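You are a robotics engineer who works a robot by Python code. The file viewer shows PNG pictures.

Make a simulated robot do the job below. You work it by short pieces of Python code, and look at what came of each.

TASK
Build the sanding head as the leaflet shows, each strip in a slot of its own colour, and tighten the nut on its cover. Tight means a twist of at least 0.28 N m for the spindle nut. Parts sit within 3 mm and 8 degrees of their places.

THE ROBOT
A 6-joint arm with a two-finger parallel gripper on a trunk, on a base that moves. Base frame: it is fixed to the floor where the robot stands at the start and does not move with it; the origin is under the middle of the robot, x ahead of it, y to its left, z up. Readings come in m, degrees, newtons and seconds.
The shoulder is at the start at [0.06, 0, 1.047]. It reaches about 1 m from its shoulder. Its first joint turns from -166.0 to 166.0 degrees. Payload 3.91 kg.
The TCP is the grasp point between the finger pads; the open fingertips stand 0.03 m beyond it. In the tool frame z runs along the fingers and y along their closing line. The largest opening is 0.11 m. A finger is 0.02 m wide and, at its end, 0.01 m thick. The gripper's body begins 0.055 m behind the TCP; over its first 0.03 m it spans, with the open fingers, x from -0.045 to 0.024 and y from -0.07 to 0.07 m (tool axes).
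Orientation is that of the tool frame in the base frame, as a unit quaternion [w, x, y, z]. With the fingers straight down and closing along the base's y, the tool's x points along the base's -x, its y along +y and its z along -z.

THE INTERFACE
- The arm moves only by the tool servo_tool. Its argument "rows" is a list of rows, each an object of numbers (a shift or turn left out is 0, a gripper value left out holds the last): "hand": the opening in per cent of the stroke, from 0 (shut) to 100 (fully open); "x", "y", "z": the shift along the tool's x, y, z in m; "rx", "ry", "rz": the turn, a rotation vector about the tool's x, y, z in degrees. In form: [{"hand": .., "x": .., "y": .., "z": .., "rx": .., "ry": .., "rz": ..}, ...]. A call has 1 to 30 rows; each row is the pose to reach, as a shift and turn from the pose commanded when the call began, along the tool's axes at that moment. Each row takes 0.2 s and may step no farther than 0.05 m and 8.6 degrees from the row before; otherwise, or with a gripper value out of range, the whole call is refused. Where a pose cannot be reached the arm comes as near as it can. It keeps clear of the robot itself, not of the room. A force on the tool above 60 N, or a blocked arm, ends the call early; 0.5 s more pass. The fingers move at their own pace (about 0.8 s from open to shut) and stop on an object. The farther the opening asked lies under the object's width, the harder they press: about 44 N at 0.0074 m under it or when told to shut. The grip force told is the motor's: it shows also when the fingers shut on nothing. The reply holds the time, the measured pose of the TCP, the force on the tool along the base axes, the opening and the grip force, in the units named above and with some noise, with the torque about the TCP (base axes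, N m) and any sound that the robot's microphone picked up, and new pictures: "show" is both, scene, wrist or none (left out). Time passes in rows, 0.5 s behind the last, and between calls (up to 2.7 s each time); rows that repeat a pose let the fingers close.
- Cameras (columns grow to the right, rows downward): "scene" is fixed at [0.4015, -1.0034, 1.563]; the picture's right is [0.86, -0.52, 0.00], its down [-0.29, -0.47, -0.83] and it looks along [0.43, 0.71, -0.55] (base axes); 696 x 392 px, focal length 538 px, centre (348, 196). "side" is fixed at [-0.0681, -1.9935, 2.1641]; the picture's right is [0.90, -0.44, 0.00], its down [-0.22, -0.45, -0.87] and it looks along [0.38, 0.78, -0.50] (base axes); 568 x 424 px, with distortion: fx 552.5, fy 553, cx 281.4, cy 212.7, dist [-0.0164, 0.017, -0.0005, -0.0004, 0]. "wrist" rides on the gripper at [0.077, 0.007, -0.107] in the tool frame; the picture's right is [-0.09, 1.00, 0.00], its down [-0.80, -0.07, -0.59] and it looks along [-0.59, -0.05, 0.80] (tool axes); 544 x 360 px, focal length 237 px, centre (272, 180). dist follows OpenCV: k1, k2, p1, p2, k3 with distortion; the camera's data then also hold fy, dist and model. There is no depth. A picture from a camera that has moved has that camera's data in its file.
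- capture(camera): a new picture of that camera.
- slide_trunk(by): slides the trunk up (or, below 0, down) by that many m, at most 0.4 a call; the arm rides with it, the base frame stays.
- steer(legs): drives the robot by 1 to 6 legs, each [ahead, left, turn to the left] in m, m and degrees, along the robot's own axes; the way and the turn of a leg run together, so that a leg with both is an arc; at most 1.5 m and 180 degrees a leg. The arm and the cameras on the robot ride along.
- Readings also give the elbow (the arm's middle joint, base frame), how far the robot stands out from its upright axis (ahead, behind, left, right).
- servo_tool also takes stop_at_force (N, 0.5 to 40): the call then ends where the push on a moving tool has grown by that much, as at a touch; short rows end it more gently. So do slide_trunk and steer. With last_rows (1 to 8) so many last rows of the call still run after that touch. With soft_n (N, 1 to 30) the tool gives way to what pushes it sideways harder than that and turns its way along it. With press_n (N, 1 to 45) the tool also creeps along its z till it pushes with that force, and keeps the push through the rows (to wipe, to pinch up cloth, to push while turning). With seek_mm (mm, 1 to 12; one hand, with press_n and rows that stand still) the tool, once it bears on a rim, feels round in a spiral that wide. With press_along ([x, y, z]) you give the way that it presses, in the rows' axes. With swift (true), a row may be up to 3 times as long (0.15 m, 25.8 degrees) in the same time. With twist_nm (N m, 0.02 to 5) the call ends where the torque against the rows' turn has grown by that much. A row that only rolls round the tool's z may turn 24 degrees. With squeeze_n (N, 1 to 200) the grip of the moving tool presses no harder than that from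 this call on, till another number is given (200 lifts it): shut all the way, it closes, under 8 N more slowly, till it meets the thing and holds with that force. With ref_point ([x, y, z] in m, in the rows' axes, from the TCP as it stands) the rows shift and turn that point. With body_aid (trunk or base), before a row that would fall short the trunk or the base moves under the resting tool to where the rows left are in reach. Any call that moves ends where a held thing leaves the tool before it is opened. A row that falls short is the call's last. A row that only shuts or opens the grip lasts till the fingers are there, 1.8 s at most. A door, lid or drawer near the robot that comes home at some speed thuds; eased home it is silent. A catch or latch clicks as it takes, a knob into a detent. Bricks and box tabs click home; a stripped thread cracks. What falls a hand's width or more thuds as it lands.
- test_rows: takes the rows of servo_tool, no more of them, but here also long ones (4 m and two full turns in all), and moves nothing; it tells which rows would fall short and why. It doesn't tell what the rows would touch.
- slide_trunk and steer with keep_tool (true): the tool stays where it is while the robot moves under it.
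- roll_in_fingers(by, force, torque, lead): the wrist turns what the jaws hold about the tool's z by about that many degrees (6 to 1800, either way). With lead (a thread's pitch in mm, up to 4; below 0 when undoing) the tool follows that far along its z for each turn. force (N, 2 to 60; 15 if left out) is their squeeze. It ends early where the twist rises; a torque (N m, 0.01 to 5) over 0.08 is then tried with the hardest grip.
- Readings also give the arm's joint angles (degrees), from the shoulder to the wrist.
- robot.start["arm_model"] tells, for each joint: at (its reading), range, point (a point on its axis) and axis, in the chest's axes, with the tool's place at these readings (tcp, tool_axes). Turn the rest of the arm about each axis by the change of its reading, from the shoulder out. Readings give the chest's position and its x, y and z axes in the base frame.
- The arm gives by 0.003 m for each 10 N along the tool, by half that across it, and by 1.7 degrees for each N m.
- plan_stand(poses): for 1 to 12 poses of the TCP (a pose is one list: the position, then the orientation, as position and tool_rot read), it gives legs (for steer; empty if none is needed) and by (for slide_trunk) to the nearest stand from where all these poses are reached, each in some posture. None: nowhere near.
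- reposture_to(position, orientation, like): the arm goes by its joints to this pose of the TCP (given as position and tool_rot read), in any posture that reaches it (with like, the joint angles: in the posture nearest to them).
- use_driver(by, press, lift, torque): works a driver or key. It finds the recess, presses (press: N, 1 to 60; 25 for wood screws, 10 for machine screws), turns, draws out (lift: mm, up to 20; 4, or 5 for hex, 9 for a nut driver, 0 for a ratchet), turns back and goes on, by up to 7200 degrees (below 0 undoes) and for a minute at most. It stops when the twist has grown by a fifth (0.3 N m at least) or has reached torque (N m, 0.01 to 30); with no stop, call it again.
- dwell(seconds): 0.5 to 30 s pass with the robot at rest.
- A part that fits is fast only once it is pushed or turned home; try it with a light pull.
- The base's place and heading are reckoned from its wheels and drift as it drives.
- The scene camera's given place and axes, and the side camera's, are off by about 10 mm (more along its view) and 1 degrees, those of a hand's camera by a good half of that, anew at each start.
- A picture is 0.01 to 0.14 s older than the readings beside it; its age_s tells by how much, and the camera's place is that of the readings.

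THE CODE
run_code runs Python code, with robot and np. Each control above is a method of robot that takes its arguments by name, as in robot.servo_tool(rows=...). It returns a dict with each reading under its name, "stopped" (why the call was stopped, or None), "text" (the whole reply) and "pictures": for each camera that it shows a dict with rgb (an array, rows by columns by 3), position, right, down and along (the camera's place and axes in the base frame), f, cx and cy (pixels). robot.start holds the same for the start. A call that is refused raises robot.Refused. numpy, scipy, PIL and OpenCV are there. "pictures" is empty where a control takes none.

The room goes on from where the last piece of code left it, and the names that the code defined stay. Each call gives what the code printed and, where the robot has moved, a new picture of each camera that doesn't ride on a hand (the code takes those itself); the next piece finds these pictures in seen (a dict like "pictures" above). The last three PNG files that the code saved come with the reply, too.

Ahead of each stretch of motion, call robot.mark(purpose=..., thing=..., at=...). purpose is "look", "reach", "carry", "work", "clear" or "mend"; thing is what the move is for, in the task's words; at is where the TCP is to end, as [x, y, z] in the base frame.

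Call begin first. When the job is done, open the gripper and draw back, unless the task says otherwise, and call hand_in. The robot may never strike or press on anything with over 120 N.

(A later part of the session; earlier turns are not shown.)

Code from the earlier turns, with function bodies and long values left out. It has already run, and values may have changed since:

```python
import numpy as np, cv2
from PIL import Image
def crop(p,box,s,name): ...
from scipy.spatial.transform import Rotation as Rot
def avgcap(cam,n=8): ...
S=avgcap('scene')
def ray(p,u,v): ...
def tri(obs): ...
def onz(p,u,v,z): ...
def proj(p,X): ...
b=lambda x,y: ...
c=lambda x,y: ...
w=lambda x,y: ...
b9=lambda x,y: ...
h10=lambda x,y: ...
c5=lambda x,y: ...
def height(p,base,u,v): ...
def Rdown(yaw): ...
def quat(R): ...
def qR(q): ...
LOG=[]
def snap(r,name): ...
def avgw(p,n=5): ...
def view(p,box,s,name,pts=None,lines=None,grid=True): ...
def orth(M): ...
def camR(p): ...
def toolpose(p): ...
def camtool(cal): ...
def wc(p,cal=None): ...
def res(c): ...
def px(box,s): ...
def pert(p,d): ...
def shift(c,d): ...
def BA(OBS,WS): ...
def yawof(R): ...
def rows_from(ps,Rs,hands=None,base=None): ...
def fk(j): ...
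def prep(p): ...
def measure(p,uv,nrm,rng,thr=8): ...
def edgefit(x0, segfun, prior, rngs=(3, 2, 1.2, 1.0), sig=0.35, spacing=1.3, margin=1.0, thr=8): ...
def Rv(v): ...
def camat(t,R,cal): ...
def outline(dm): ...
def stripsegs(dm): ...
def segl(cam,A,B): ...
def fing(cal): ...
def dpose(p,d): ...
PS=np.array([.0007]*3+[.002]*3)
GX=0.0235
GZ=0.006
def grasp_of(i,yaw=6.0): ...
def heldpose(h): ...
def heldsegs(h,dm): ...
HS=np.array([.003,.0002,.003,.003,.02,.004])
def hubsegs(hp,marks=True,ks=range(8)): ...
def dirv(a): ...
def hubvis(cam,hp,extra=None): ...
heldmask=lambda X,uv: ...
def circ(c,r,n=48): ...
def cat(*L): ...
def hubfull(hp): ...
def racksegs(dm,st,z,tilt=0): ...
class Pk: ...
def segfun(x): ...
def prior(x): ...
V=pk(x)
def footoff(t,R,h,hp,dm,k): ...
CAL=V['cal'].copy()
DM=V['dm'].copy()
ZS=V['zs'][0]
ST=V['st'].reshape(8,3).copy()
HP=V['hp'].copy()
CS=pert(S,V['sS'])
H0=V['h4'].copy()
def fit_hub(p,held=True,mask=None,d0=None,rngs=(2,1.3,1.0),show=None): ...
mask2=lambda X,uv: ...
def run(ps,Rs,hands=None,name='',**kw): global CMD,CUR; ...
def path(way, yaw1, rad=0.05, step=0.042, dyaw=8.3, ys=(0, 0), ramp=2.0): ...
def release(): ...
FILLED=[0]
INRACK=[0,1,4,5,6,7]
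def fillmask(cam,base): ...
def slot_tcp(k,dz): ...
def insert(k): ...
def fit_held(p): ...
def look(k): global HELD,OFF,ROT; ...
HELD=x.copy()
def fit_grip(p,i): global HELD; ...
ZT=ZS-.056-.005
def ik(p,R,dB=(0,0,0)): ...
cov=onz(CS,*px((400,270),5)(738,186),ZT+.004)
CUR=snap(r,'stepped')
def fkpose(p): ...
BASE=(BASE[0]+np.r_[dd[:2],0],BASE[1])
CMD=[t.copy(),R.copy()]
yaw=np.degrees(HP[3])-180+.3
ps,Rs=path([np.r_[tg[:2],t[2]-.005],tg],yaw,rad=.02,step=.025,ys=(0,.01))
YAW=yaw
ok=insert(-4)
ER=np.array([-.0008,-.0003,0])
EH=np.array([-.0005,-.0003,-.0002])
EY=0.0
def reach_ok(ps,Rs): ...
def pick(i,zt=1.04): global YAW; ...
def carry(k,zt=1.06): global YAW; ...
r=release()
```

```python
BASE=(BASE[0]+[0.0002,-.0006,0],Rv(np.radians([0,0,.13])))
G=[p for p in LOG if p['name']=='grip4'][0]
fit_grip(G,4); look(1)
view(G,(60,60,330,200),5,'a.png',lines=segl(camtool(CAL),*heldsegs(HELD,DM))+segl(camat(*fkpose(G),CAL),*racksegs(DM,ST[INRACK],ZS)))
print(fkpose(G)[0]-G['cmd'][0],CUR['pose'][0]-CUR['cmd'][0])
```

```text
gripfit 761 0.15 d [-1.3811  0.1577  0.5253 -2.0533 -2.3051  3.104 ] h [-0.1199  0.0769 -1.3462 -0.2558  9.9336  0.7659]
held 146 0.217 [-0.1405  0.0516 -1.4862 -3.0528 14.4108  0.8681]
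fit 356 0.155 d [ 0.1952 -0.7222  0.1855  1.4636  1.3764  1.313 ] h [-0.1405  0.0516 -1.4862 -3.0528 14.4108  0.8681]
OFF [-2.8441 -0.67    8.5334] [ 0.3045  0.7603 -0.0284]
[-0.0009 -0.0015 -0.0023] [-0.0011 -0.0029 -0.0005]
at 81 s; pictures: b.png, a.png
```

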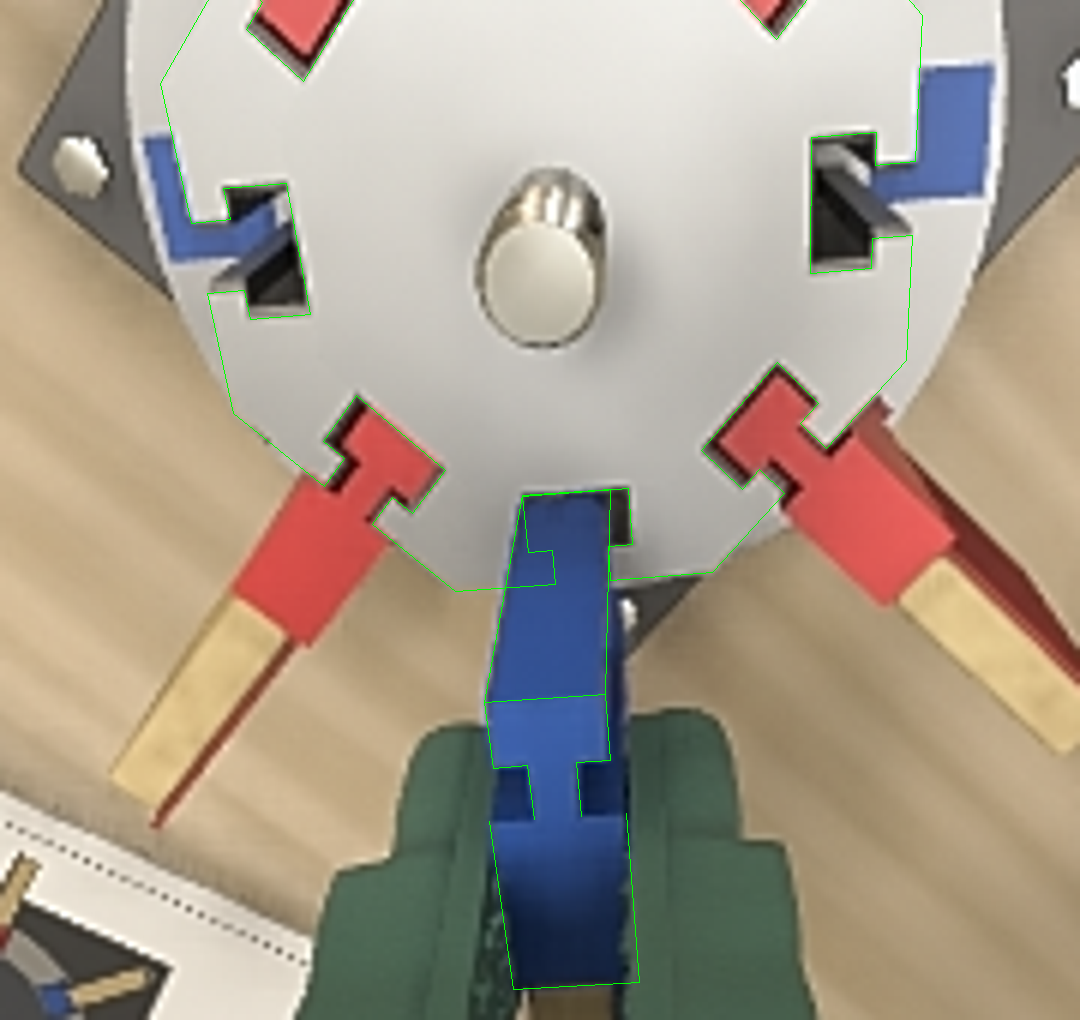

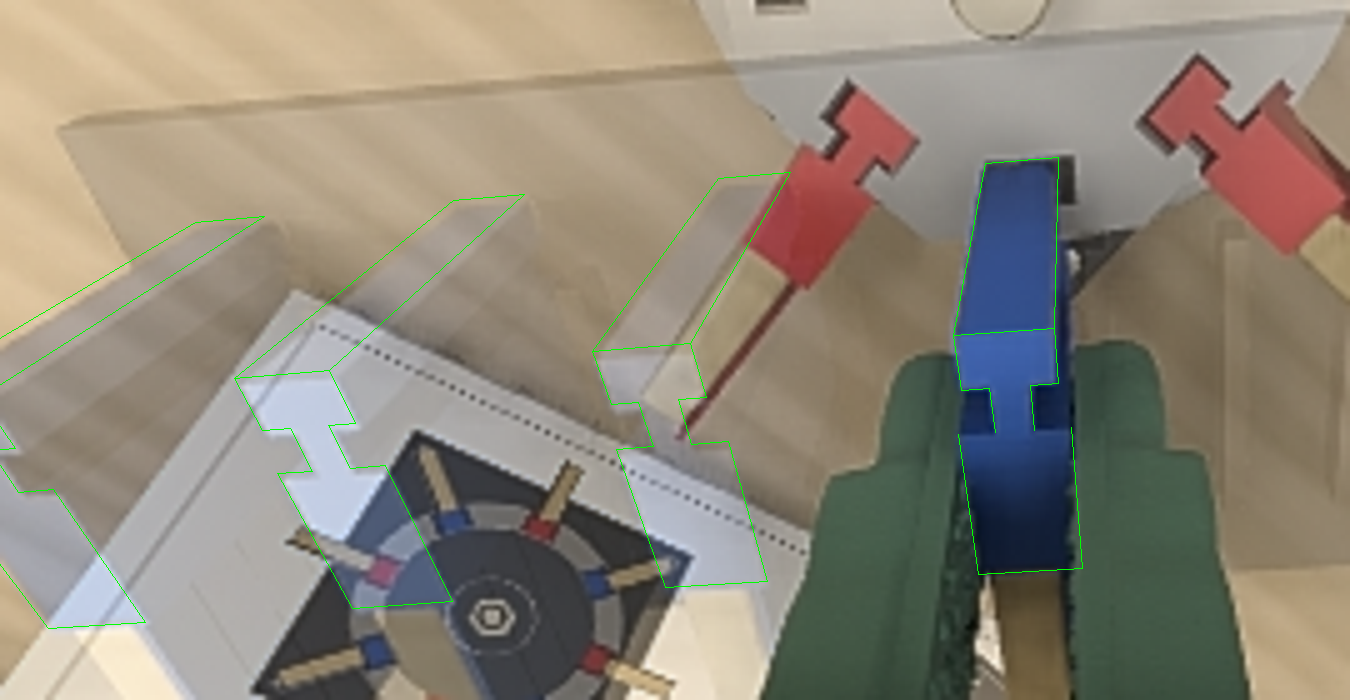

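```python
HELD=np.array([-.13,.04,-1.37,1,2.0,0])/1000
OFF,ROT=footoff(*CUR['pose'],HELD,HP,DM,1); print(OFF*1000,ROT)
ok=insert(1); print(ok)
```

```text
[-2.167  -0.9033  8.4495] [0.0724 0.0492 0.0204]
in1 t 85.7 | stop stopped in row 20: the force on the tool changed by as much as was asked; the commanded pose now lies on the row's line, as far along as the tool got | pos [ 0.8302 -0.3478  0.9621] err [-1.2 -1.5 -1. ] [ 0.05 -0.02 -0.05] F [-0.9, -2.4, -1.1] T [-0.01, -0.02, 0.03] w 0.0106 44.2 j [-1.7, 30.7, 0.0, 100.3, 0.0, 49.0, -49.4] trunk 0.078
fit 358 0.174 d [-0.4301 -0.6548  0.4438  0.847   1.231   2.328 ] h [-0.13  0.04 -1.37  1.    2.    0.  ]
END [  0.3149   0.7964 -55.1203] [0.0441 0.0711 0.0794]
True
at 86 s; pictures: scene, side, a.png
```

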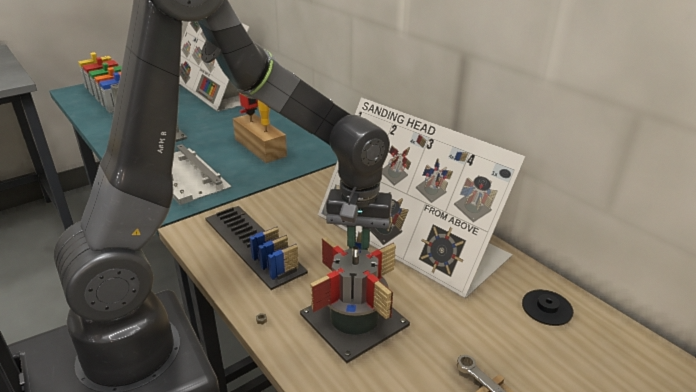

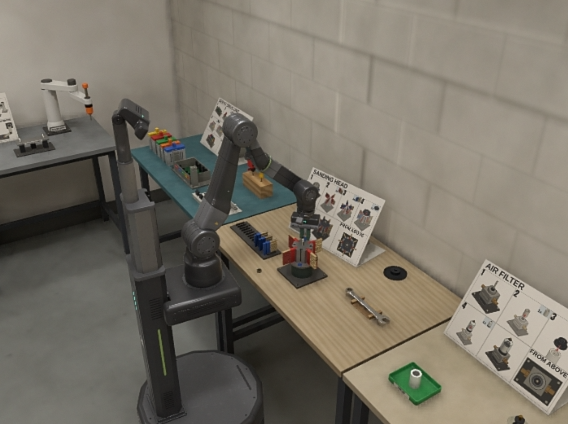

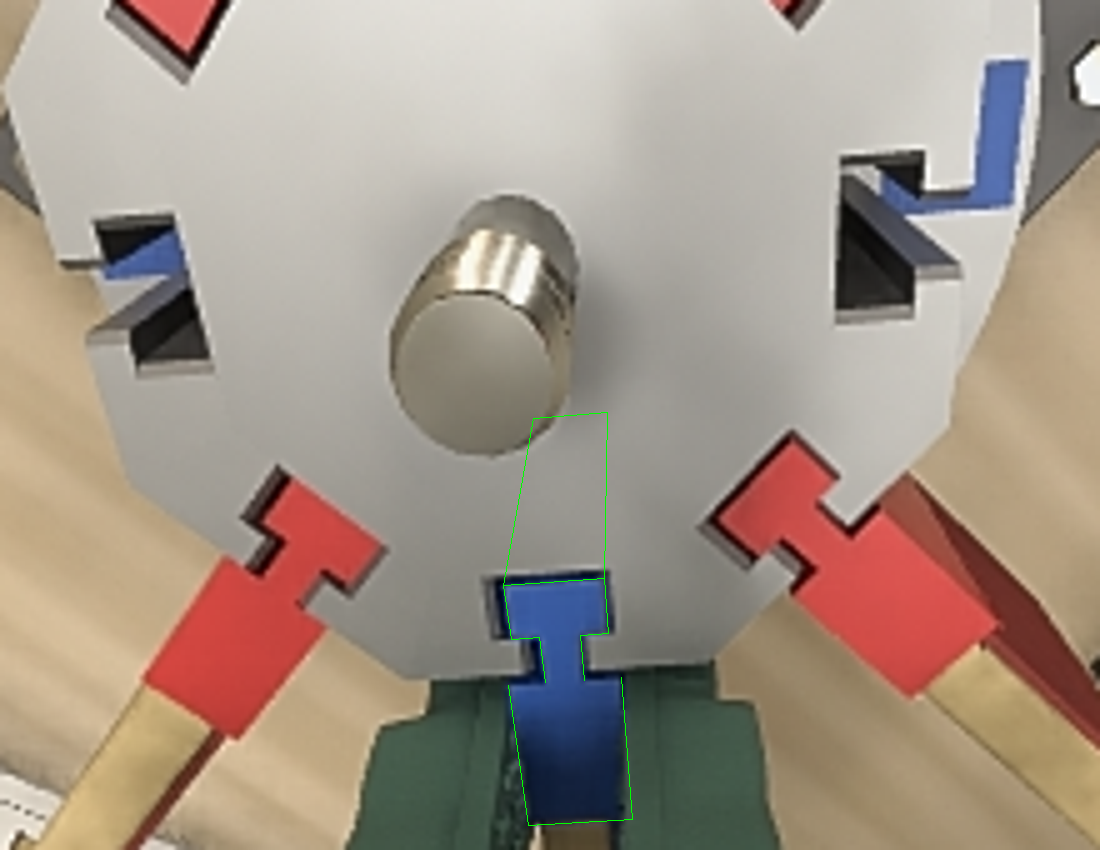

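```python
FILLED.append(1); BASE=(BASE[0]+[-.0004,-.0012,.0003],Rv(np.radians([0,0,.24])))
ER=np.array([-.002,-.0013,-.0012]); EH=np.array([-.001,-.002,-.0003])
def release():
    robot.mark(purpose='clear',thing='blue strip',at=(CMD[0]+[0,0,.06]).tolist())
    return run([CMD[0]],[CMD[1]],[21],'open')
r=release(); assert r['gripper_width']>.02 and np.linalg.norm(r['mean force'])<3
pick(5)
carry(3)
```

```text
open t 86.4 | stop None | pos [ 0.83   -0.3473  0.9624] err [-1.4 -1.  -0.7] [ 0.05 -0.02  0.06] F [-0.5, 0.1, 0.2] T [0.01, 0.0, 0.0] w 0.023 0.1 j [-1.8, 30.7, 0.0, 100.3, 0.0, 49.0, -49.3] trunk 0.078
{'mean force': [0.01, -0.87, -0.2]}
at5 t 90.2 | stop None | pos [ 0.7244 -0.1374  0.8917] err [-1.3 -4.8 -1.6] [-0.05 -0.23  0.2 ] F [-0.7, 1.2, -0.3] T [-0.03, 0.02, 0.02] w 0.023 0.1 j [-37.7, 34.1, 0.0, 114.7, -0.4, 31.1, 31.9] trunk 0.078
off [ 0.7069 -3.4734 -0.4229]
Traceback (most recent call last):
  File "code37", line 7, in <module>
    pick(5)
    ~~~~^^^
  File "code34", line 13, in pick
    assert r['stopped'] is None and np.abs(e).max()<.003 and np.linalg.norm(r['wrist_force'])<4
           ^^^^^^^^^^^^^^^^^^^^^^^^^^^^^^^^^^^^^^^^^^^^^^^^^^^^^^^^^^^^^^^^^^^^^^^^^^^^^^^^^^^^
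AssertionError
at 90 s; pictures: scene, side
```

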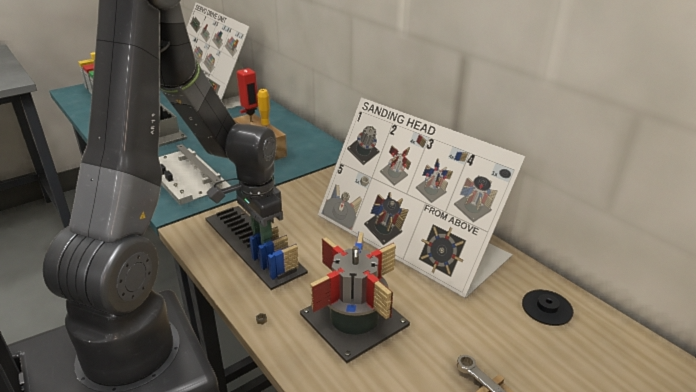

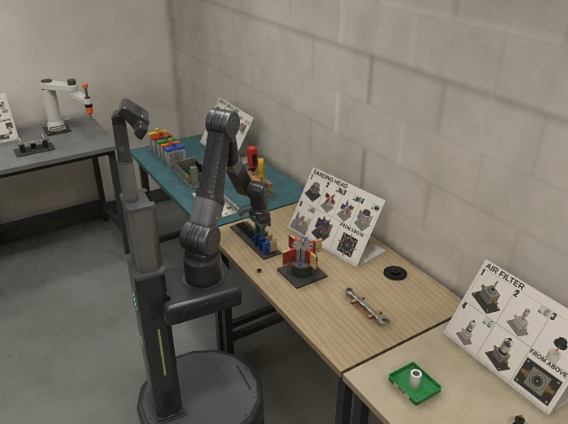

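```python
def fit_rack(p):
    x,sd,info=edgefit(np.zeros(6),lambda x:[(p,camat(*dpose(p,x),CAL),*racksegs(DM,ST[INRACK],ZS,V['tilt'][0]),None)],lambda x:x/(PS*1.5),rngs=(3,2,1.3,1.0))
    print('rackfit',info['n'],round(info['mad'],3),x*1000); return dpose(p,x)
avgw(CUR,2); pose=fit_rack(CUR)
g=np.r_[ST[5,:2],ZS+.0068]+.025*dirv(6.2); print((pose[0]-g)*1000)
view(CUR,(100,60,330,200),5,'a.png',lines=segl(camat(*pose,CAL),*racksegs(DM,ST[INRACK],ZS)))
```

```text
rackfit 545 0.152 [-0.5618  0.843   0.8437 -1.4589 -3.6323 -0.6692]
[ 0.1452 -2.6304  0.4208]
at 90 s; pictures: a.png
```

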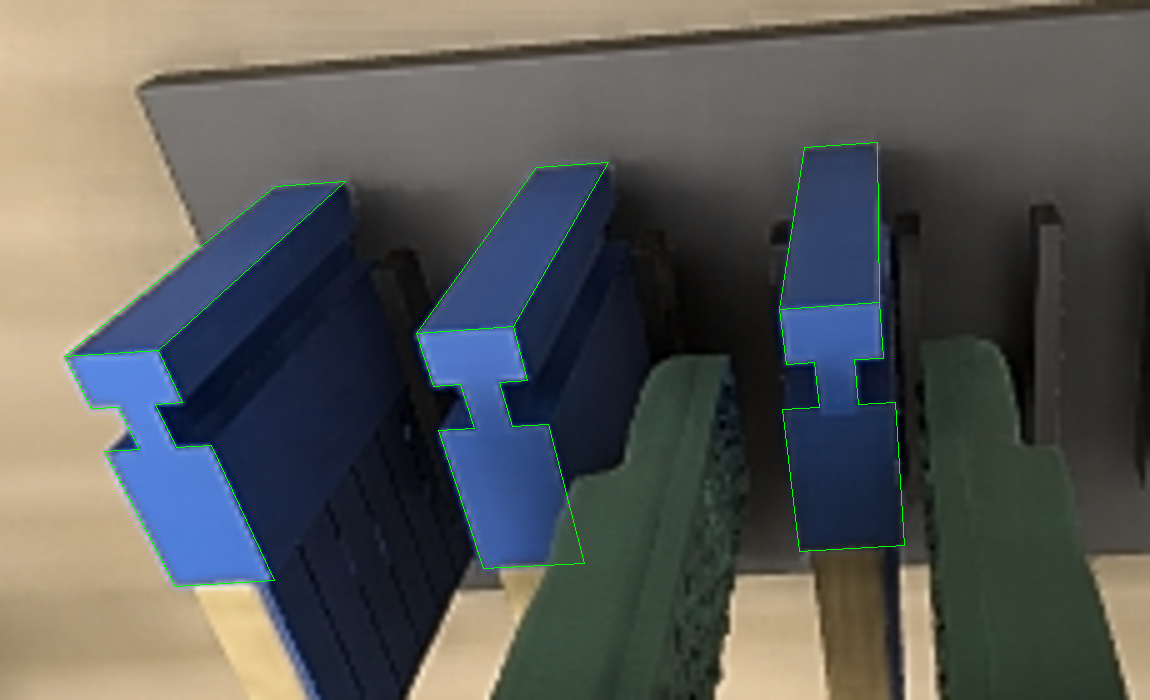

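```python
def fit_grip(p,i,d0=np.zeros(6)):
    global HELD
    if p is CUR: avgw(p,2)
    ct=camtool(CAL)
    def segfun(x):
        out=[(p,ct,*heldsegs(x[6:12],DM),None)]
        if INRACK: out.append((p,camat(*dpose(p,x[:6]),CAL),*racksegs(DM,ST[INRACK],ZS,V['tilt'][0]),None))
        return out
    def prior(x):
        t,R=dpose(p,x[:6]); th,Rh=heldpose(x[6:]); pitch=Rot.from_matrix(Rv([0,0,-ST[i,2]])@R@Rh).as_rotvec()[1]
        return np.r_[(x[:6]-d0)/PS,(x[6:]-H0)/HS,((t+R@th)[2]-ZS)/.0002,(pitch-V['tilt'][0])/.002]
    t,R=dpose(p,d0); h=H0.copy(); q=R.T@(np.r_[ST[i,:2],ZS]-t); h[0]=q[0]-GX; h[2]=q[2]-GZ
    x,sd,info=edgefit(np.r_[d0,h],segfun,prior,rngs=(2,1.5,1.2,1.0))
    print('gripfit',info['n'],round(info['mad'],3),'d',x[:6]*1000,'h',x[6:]*1000); HELD=x[6:].copy()
    view(p,(225,75,305,185),6,'c.png',lines=segl(ct,*heldsegs(HELD,DM)))
def close_on(i):
    g=np.r_[ST[i,:2],ZS+.0068]+.025*dirv(6.2)
    pose=fit_rack(CUR); t,R=fkpose(CUR); d0=np.r_[pose[0]-t,Rot.from_matrix(pose[1]@R.T).as_rotvec()]
    e=pose[0]-g; print('off',e*1000); assert np.abs(e).max()<.0045
    e[2]=0; p=CMD[0]-e*(.85 if np.linalg.norm(e)>.001 else 0)
    r=run([p,p],[CMD[1]]*2,[0,0],'grip%d'%i) if np.linalg.norm(e)>.001 else run([p],[CMD[1]],[0],'grip%d'%i)
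    assert .009<r['gripper_width']<.013 and r['grip_force']>35
    INRACK.remove(i); fit_grip(CUR,i,d0)
def pick(i,zt=1.04):
    global YAW
    g=np.r_[ST[i,:2],ZS+.0068]+.025*dirv(6.2); gc=g-ER
    ps,Rs=path([np.r_[CMD[0][:2],zt],gc+[0,0,.11],gc],6.2-EY,rad=[.035,.045],ys=(.04,.05),ramp=2.5)
    reach_ok(ps,Rs); robot.mark(purpose='reach',thing='blue strip',at=g.tolist())
    r=run(ps,Rs,[None]*6+[25]*(len(ps)-6),'at%d'%i); YAW=6.2-EY
    assert r['stopped'] is None and np.linalg.norm(r['wrist_force'])<4
    close_on(i)
close_on(5)
carry(3)
```

```text
rackfit 545 0.152 [-0.5618  0.843   0.8437 -1.4589 -3.6323 -0.6692]
off [ 0.1452 -2.6304  0.4208]
grip5 t 90.8 | stop None | pos [ 0.7242 -0.1345  0.8922] err [-1.4 -4.1 -1.1] [-0.05 -0.23  0.1 ] F [-0.9, 0.0, 0.0] T [0.01, -0.01, 0.02] w 0.0109 44.4 j [-38.1, 34.1, 0.0, 114.5, -0.4, 31.3, 32.4] trunk 0.078
gripfit 538 0.149 d [-0.5544  0.8915  0.6197 -1.7239 -3.008   1.2615] h [1.6793 0.0502 1.3038 1.9527 3.3911 3.7372]
over3 t 95.7 | stop None | pos [ 0.7538 -0.3557  1.0289] err [-2.9 -1.7 -0.7] [ 0.3   0.09 -0.01] F [0.9, -1.0, 0.8] T [0.01, -0.01, -0.01] w 0.0109 44.0 j [-0.7, 15.6, 0.0, 107.7, 0.3, 56.8, -140.5] trunk 0.078
held 142 0.268 [1.641  0.0909 1.2208 4.4285 3.4454 4.8751]
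fit 260 0.167 d [ 1.5254 -0.4995  0.5724 -1.1311  0.5721  1.5709] h [1.641  0.0909 1.2208 4.4285 3.4454 4.8751]
OFF [0.4455 0.1233 9.1202] [-0.3612 -0.0411 -0.1992]
at 96 s; pictures: scene, side, c.png, b.png
```

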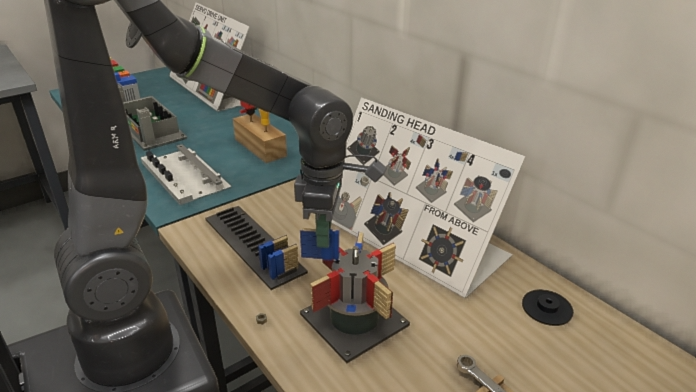

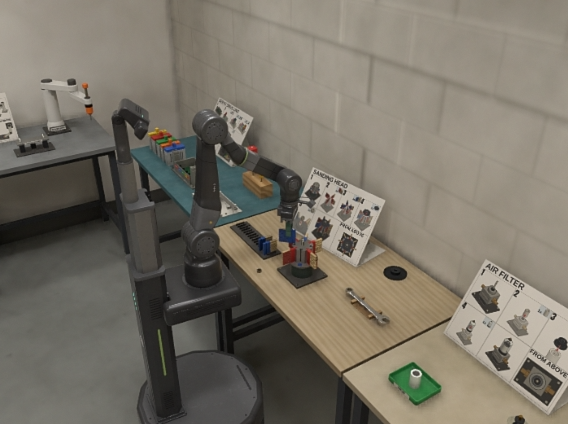

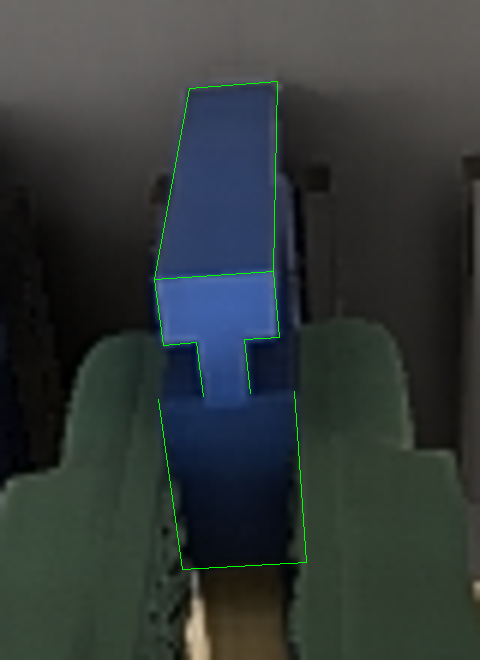

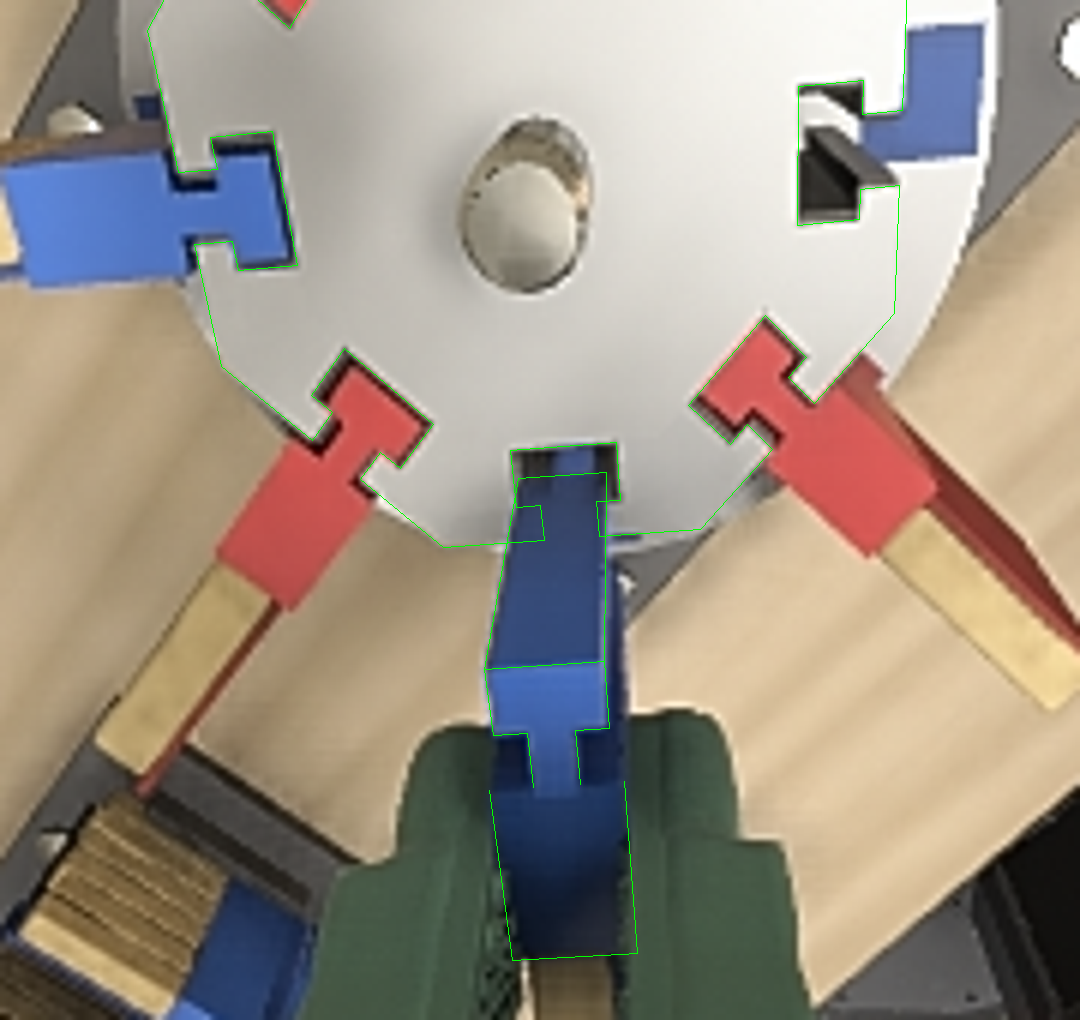

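```python
ok=insert(3); print(ok); assert ok
FILLED.append(3); ER=np.array([-.002,-.0022,-.001]); EH=np.array([-.0011,-.002,-.0002])
r=release(); assert r['gripper_width']>.02 and np.linalg.norm(r['mean force'])<3
pick(6)
carry(-3,zt=1.075)
```

```text
in3 t 100.3 | stop stopped in row 21: the force on the tool changed by as much as was asked; the commanded pose now lies on the row's line, as far along as the tool got | pos [ 0.7554 -0.3558  0.9642] err [-1.7 -1.6 -1. ] [ 0.26  0.08 -0.16] F [-2.6, 0.5, 1.3] T [-0.02, 0.07, -0.02] w 0.0109 43.8 j [-0.7, 23.4, 0.0, 111.9, 0.3, 44.8, -140.4] trunk 0.078
fit 257 0.285 d [ 0.9677 -0.0141  0.2418 -2.0959  0.4515 -0.8559] h [1.641  0.0909 1.2208 4.4285 3.4454 4.8751]
END [ -0.1894  -0.6937 -55.8597] [-0.2921  0.0247 -0.4856]
True
open t 101.7 | stop None | pos [ 0.7557 -0.3558  0.9636] err [-1.5 -1.6 -1.6] [ 0.26  0.08 -0.16] F [-0.4, -0.4, 0.3] T [0.0, -0.02, -0.04] w 0.0226 0.0 j [-0.7, 23.5, 0.0, 111.9, 0.3, 44.7, -140.4] trunk 0.078
{'mean force': [-0.69, 0.26, 0.39]}
at6 t 106.4 | stop None | pos [ 0.7275 -0.1723  0.8908] err [-2.3 -2.8 -2.4] [0.21 0.2  0.02] F [-0.4, -0.7, -1.2] T [0.0, -0.01, 0.03] w 0.0277 0.1 j [-32.3, 33.5, 0.0, 116.3, 0.5, 30.3, 25.9] trunk 0.078
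rackfit 344 0.175 [ 0.133   0.853   0.452  -1.398  -1.8438  0.0015]
off [-0.1835  0.2166 -0.9085]
grip6 t 108.0 | stop None | pos [ 0.7279 -0.1725  0.8917] err [-1.9 -3.1 -1.4] [-0.01 -0.3   0.1 ] F [-0.1, 0.4, 0.2] T [0.0, -0.02, 0.01] w 0.0111 43.9 j [-32.5, 33.3, 0.0, 116.6, -0.4, 29.9, 26.8] trunk 0.078
{'mean force': [0.02, 0.11, -0.24]}
gripfit 341 0.157 d [-0.7628  0.8764  0.3896 -1.8585 -2.3465 -0.0451] h [ 0.1688 -0.0247  0.4274  4.0798  5.3729 -1.6077]
over-3 t 113.6 | stop None | pos [ 0.764  -0.4303  1.0267] err [-2.2 -1.6 -1.9] [ 0.2  -0.15 -0.05] F [-0.3, -0.4, 0.2] T [0.0, 0.02, 0.04] w 0.0111 44.2 j [11.1, 19.2, 0.0, 103.5, 0.2, 57.2, 117.8] trunk 0.078
held 140 0.229 [ 0.151   0.0184  0.3617  5.8986  3.1593 -1.5374]
fit 270 0.268 d [ 1.7506  0.9806  0.338  -1.2665  0.4966  1.8374] h [ 0.151   0.0184  0.3617  5.8986  3.1593 -1.5374]
OFF [-1.5197 -0.4211  7.7284] [-0.3219  0.3517  0.141 ]
at 114 s; pictures: scene, side, a.png, c.png, b.png
```

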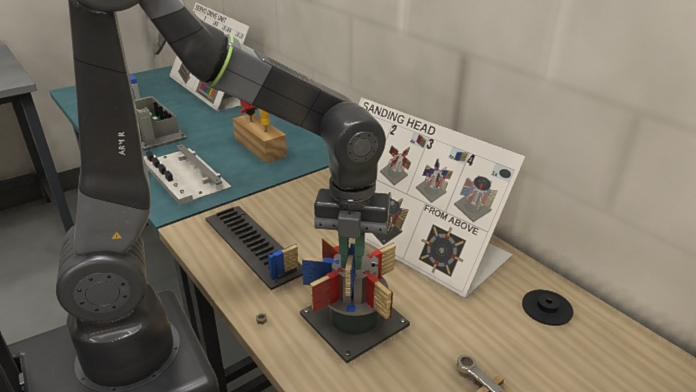

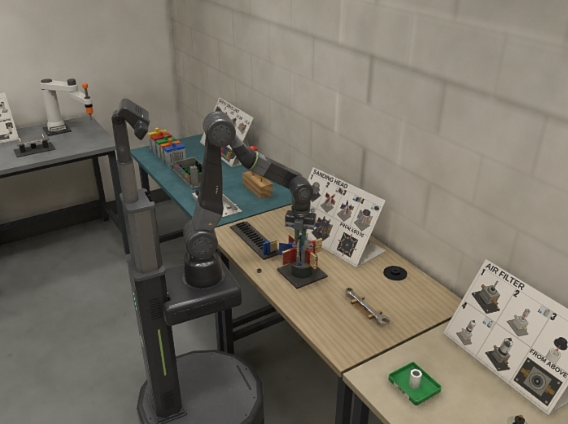

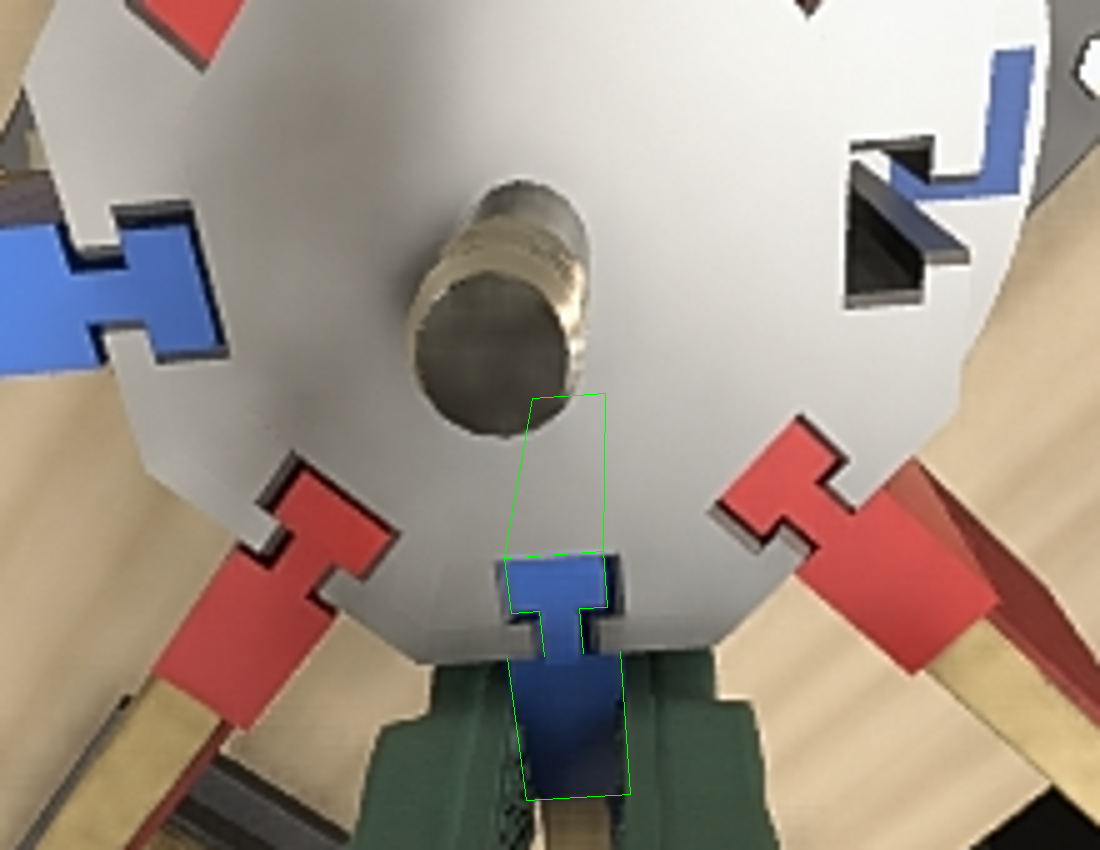

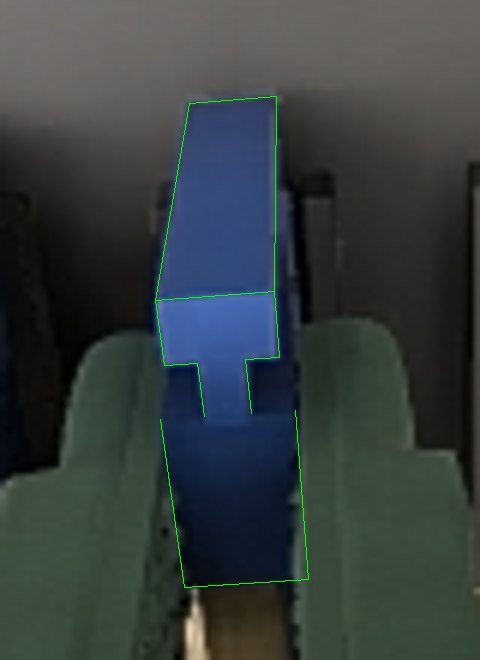

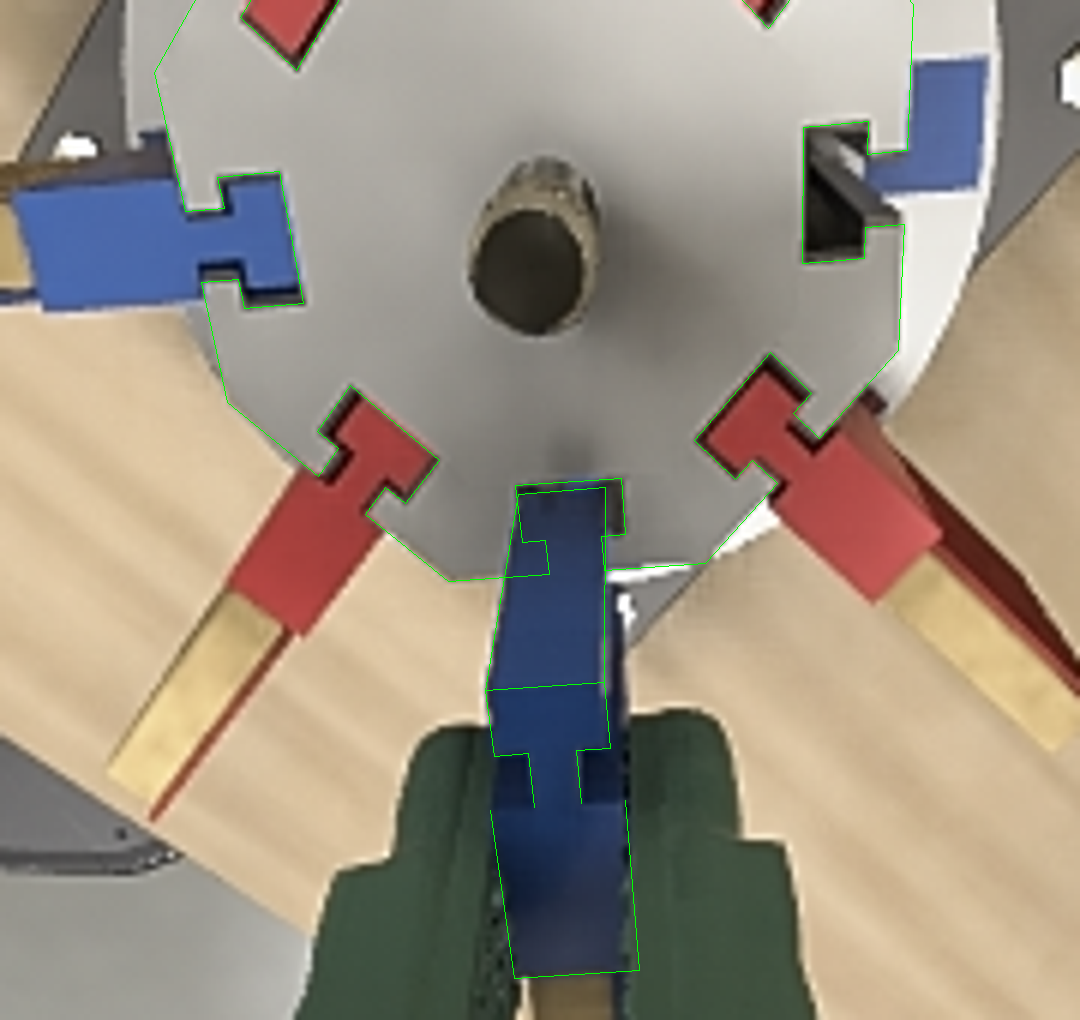

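```python
ok=insert(-3); print(ok); assert ok
FILLED.append(-3); ER=np.array([-.0024,-.0021,-.001]); EH=np.array([-.001,-.002,-.0005])
r=release(); assert r['gripper_width']>.02 and np.linalg.norm(r['mean force'])<3
pick(7,zt=1.05)
carry(-1,zt=1.078)
```

```text
in-3 t 118.3 | stop stopped in row 21: the force on the tool changed by as much as was asked; the commanded pose now lies on the row's line, as far along as the tool got | pos [ 0.7637 -0.4309  0.963 ] err [-1.9 -0.8 -1. ] [ 0.15 -0.24 -0.08] F [0.8, -0.3, 0.2] T [-0.05, -0.01, -0.01] w 0.0111 43.8 j [11.2, 26.2, 0.0, 107.7, 0.2, 45.9, 117.7] trunk 0.078
fit 265 0.283 d [ 0.5829  0.5908 -0.0568  2.7056 -2.3829 -1.6123] h [ 0.151   0.0184  0.3617  5.8986  3.1593 -1.5374]
END [ -0.135   -0.7658 -56.2333] [-0.2348  0.6585 -0.0856]
True
open t 119.0 | stop None | pos [ 0.7645 -0.4304  0.9621] err [-1.1 -0.3 -1.9] [ 0.17 -0.14 -0.08] F [-0.4, -0.3, 0.4] T [-0.03, 0.01, -0.02] w 0.023 0.2 j [11.1, 26.4, 0.0, 107.6, 0.2, 45.9, 117.8] trunk 0.078
{'mean force': [-0.06, 0.09, 0.57]}
at7 t 123.9 | stop None | pos [ 0.7318 -0.2089  0.893 ] err [-2.6 -1.7 -0.2] [-0.04 -0.06 -0.07] F [-0.6, 0.6, -0.3] T [0.0, -0.03, 0.0] w 0.0269 0.0 j [-26.6, 32.6, 0.0, 117.7, -0.2, 29.7, 20.9] trunk 0.078
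rackfit 169 0.177 [ 0.6669  0.8772  0.5042 -4.0011 -0.865   1.9377]
off [0.4755 1.2502 1.3429]
grip7 t 125.5 | stop None | pos [ 0.7318 -0.2101  0.8924] err [-2.1 -1.9 -0.7] [-0.08  0.03 -0.07] F [-0.3, -0.7, -0.4] T [0.0, -0.01, 0.02] w 0.0105 44.6 j [-26.4, 32.7, 0.0, 117.7, -0.2, 29.7, 20.7] trunk 0.078
gripfit 149 0.277 d [ 0.6669  0.8772  0.3869 -3.9352 -1.4868  1.9384] h [ 1.3333  0.0203  1.4372  0.9969 -1.8872  8.2862]
over-1 t 129.3 | stop None | pos [ 0.8384 -0.4215  1.0296] err [-1.8 -0.7 -0.4] [ 0.32  0.04 -0.19] F [-0.4, -0.7, -0.8] T [-0.02, 0.01, 0.0] w 0.0105 43.9 j [8.2, 26.7, 0.0, 92.2, 0.3, 61.2, 30.8] trunk 0.078
held 136 0.157 [ 1.2447  0.0625  1.5754  3.7068 -1.8835 11.3546]
fit 154 0.16 d [ 0.6612  1.2539 -0.1221 -0.7778 -0.1416  1.9102] h [ 1.2447  0.0625  1.5754  3.7068 -1.8835 11.3546]
OFF [-1.8825  2.0227  8.92  ] [-0.0194  0.0963 -0.7306]
at 129 s; pictures: scene, side, a.png, c.png, b.png
```

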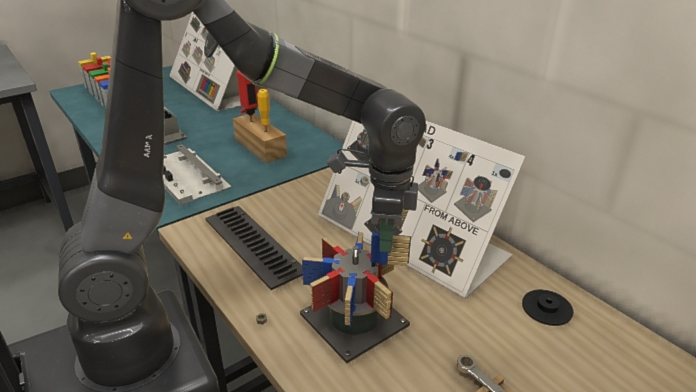

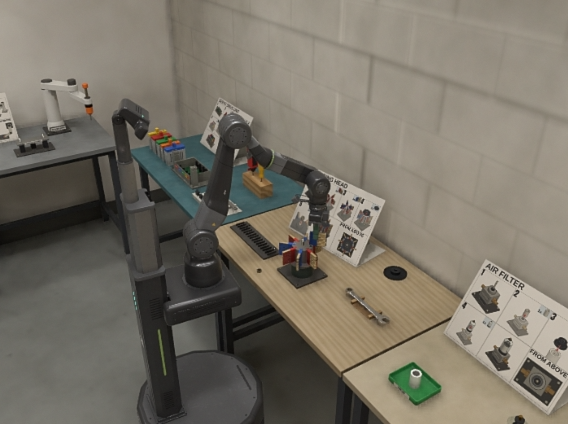

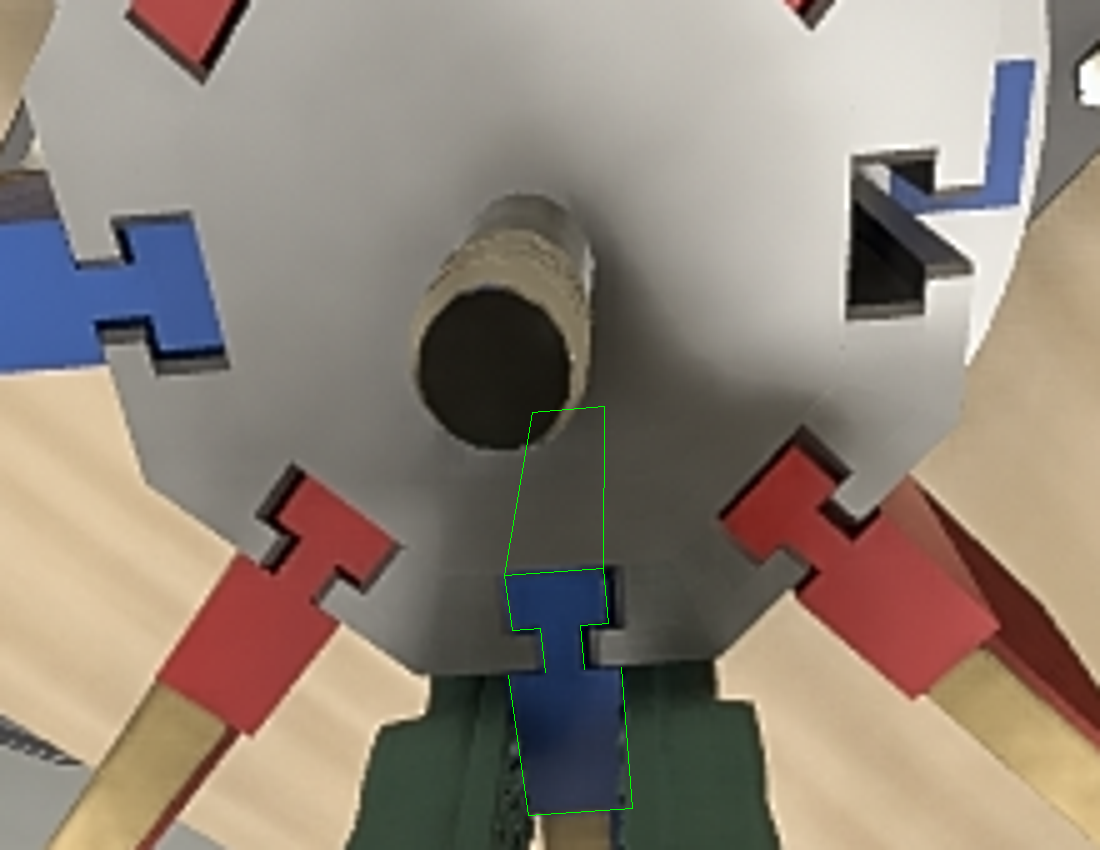

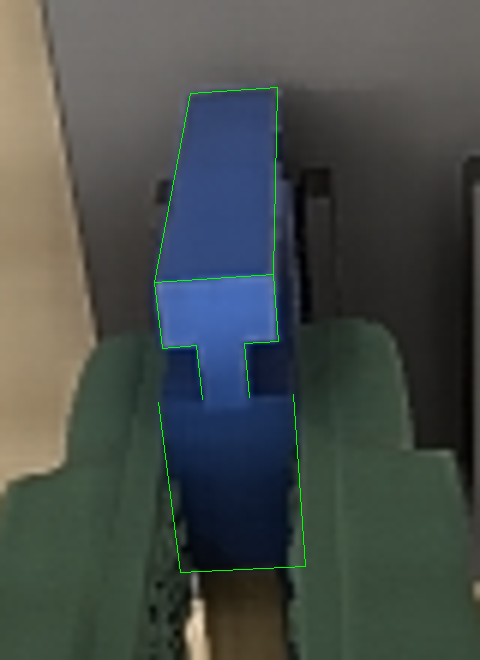

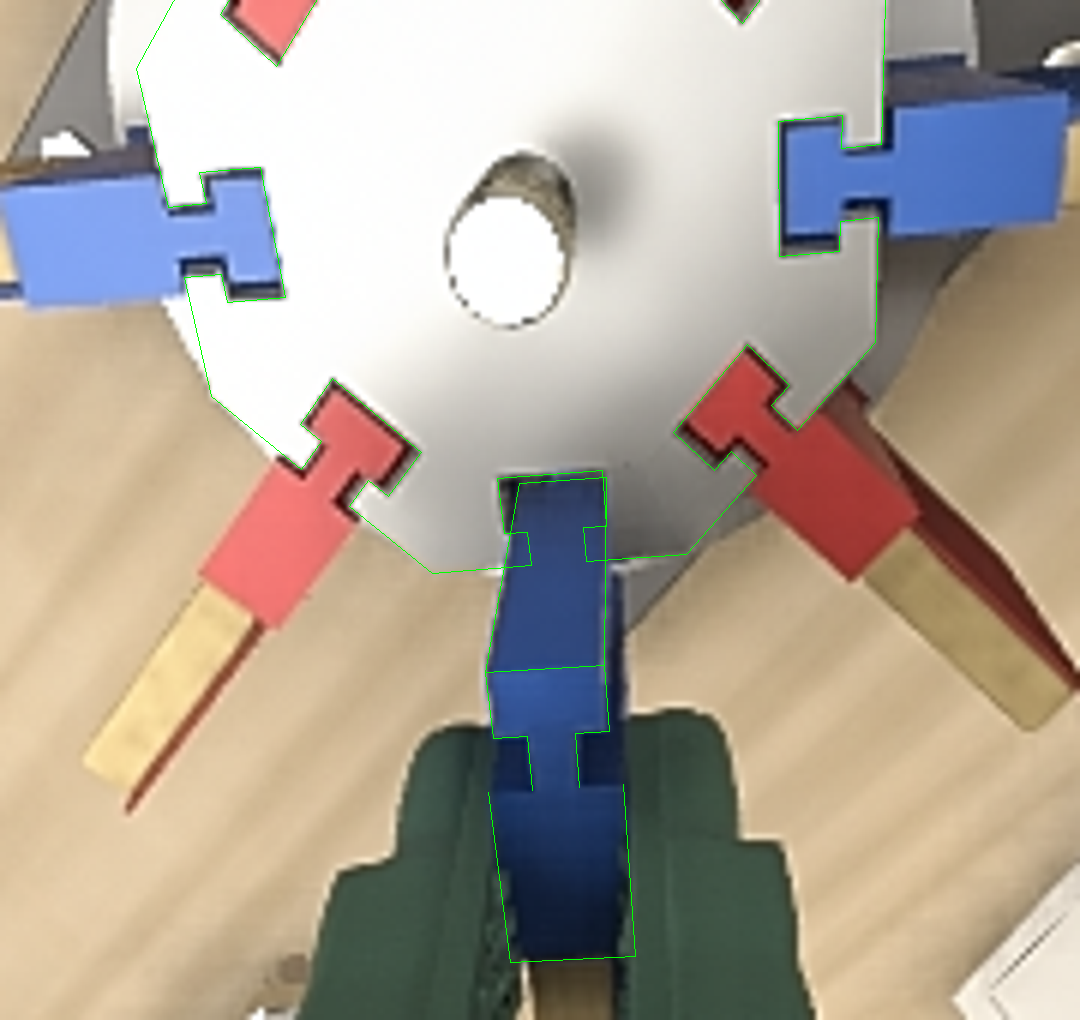

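```python
WL=CUR
ok=insert(-1); print(ok)
Image.fromarray(WL['rgb']).resize((1088,720),Image.BICUBIC).save('b.png')
a5=px((310,90),5)
BL=onz(CS,*a5(41,620),ZT); BR=onz(CS,*a5(778,1033),ZT); BK=onz(CS,*a5(1012,822),ZT); print(BL,BR,BK)
e=(BR-BL)/np.linalg.norm(BR-BL)
def onplane(p,uv,P,n):
    o,d=ray(p,*uv); return o+d*np.dot(P-o,n)/np.dot(d,n)
TR=onplane(CS,a5(1075,330),BR,e); TL=onplane(CS,a5(256,38),BL,e); print(TL,TR)
# cover in the scene picture
def covsegs(c): 
    return cat(circ([c[0],c[1],c[2]+c[4]],c[3]),circ([c[0],c[1],c[2]+c[6]],c[5],24),circ([c[0],c[1],c[2]+c[6]],c[7],12))
c0=np.array([cov[0],cov[1],ZT,.045,.004,.018,.016,.0055])
Sg=dict(S); Sg['rgb']=(255*(S['rgb']/255.)**.5).astype(np.uint8)
im=Image.new('RGB',(1400,560)); im.paste(view(Sg,(513,280,583,336),10,None),(0,0)); im.paste(view(Sg,(513,280,583,336),10,None,lines=segl(CS,*covsegs(c0))),(700,0)); im.save('c.png')
```

```text
in-1 t 134.1 | stop stopped in row 21: the force on the tool changed by as much as was asked; the commanded pose now lies on the row's line, as far along as the tool got | pos [ 0.8384 -0.4247  0.9644] err [-2.1 -1.1 -1. ] [ 0.31  0.15 -0.13] F [1.8, 1.7, -0.4] T [-0.02, 0.03, -0.04] w 0.0105 44.6 j [8.6, 32.9, 0.0, 95.9, 0.3, 51.4, 30.3] trunk 0.078
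fit 88 0.223 d [ 0.5119  0.7428 -0.3352 -2.2214  0.6035 -0.538 ] h [ 1.2447  0.0625  1.5754  3.7068 -1.8835 11.3546]
END [  0.2188  -1.0704 -56.4436] [-0.1837  0.1476 -0.8128]
True
[ 0.9044 -0.0497  0.8243] [ 1.018  -0.4537  0.8243] [ 1.1968 -0.4047  0.8243]
[ 1.0476 -0.0095  1.0817] [ 1.1588 -0.4141  1.0838]
at 134 s; pictures: scene, side, a.png, b.png, c.png
```

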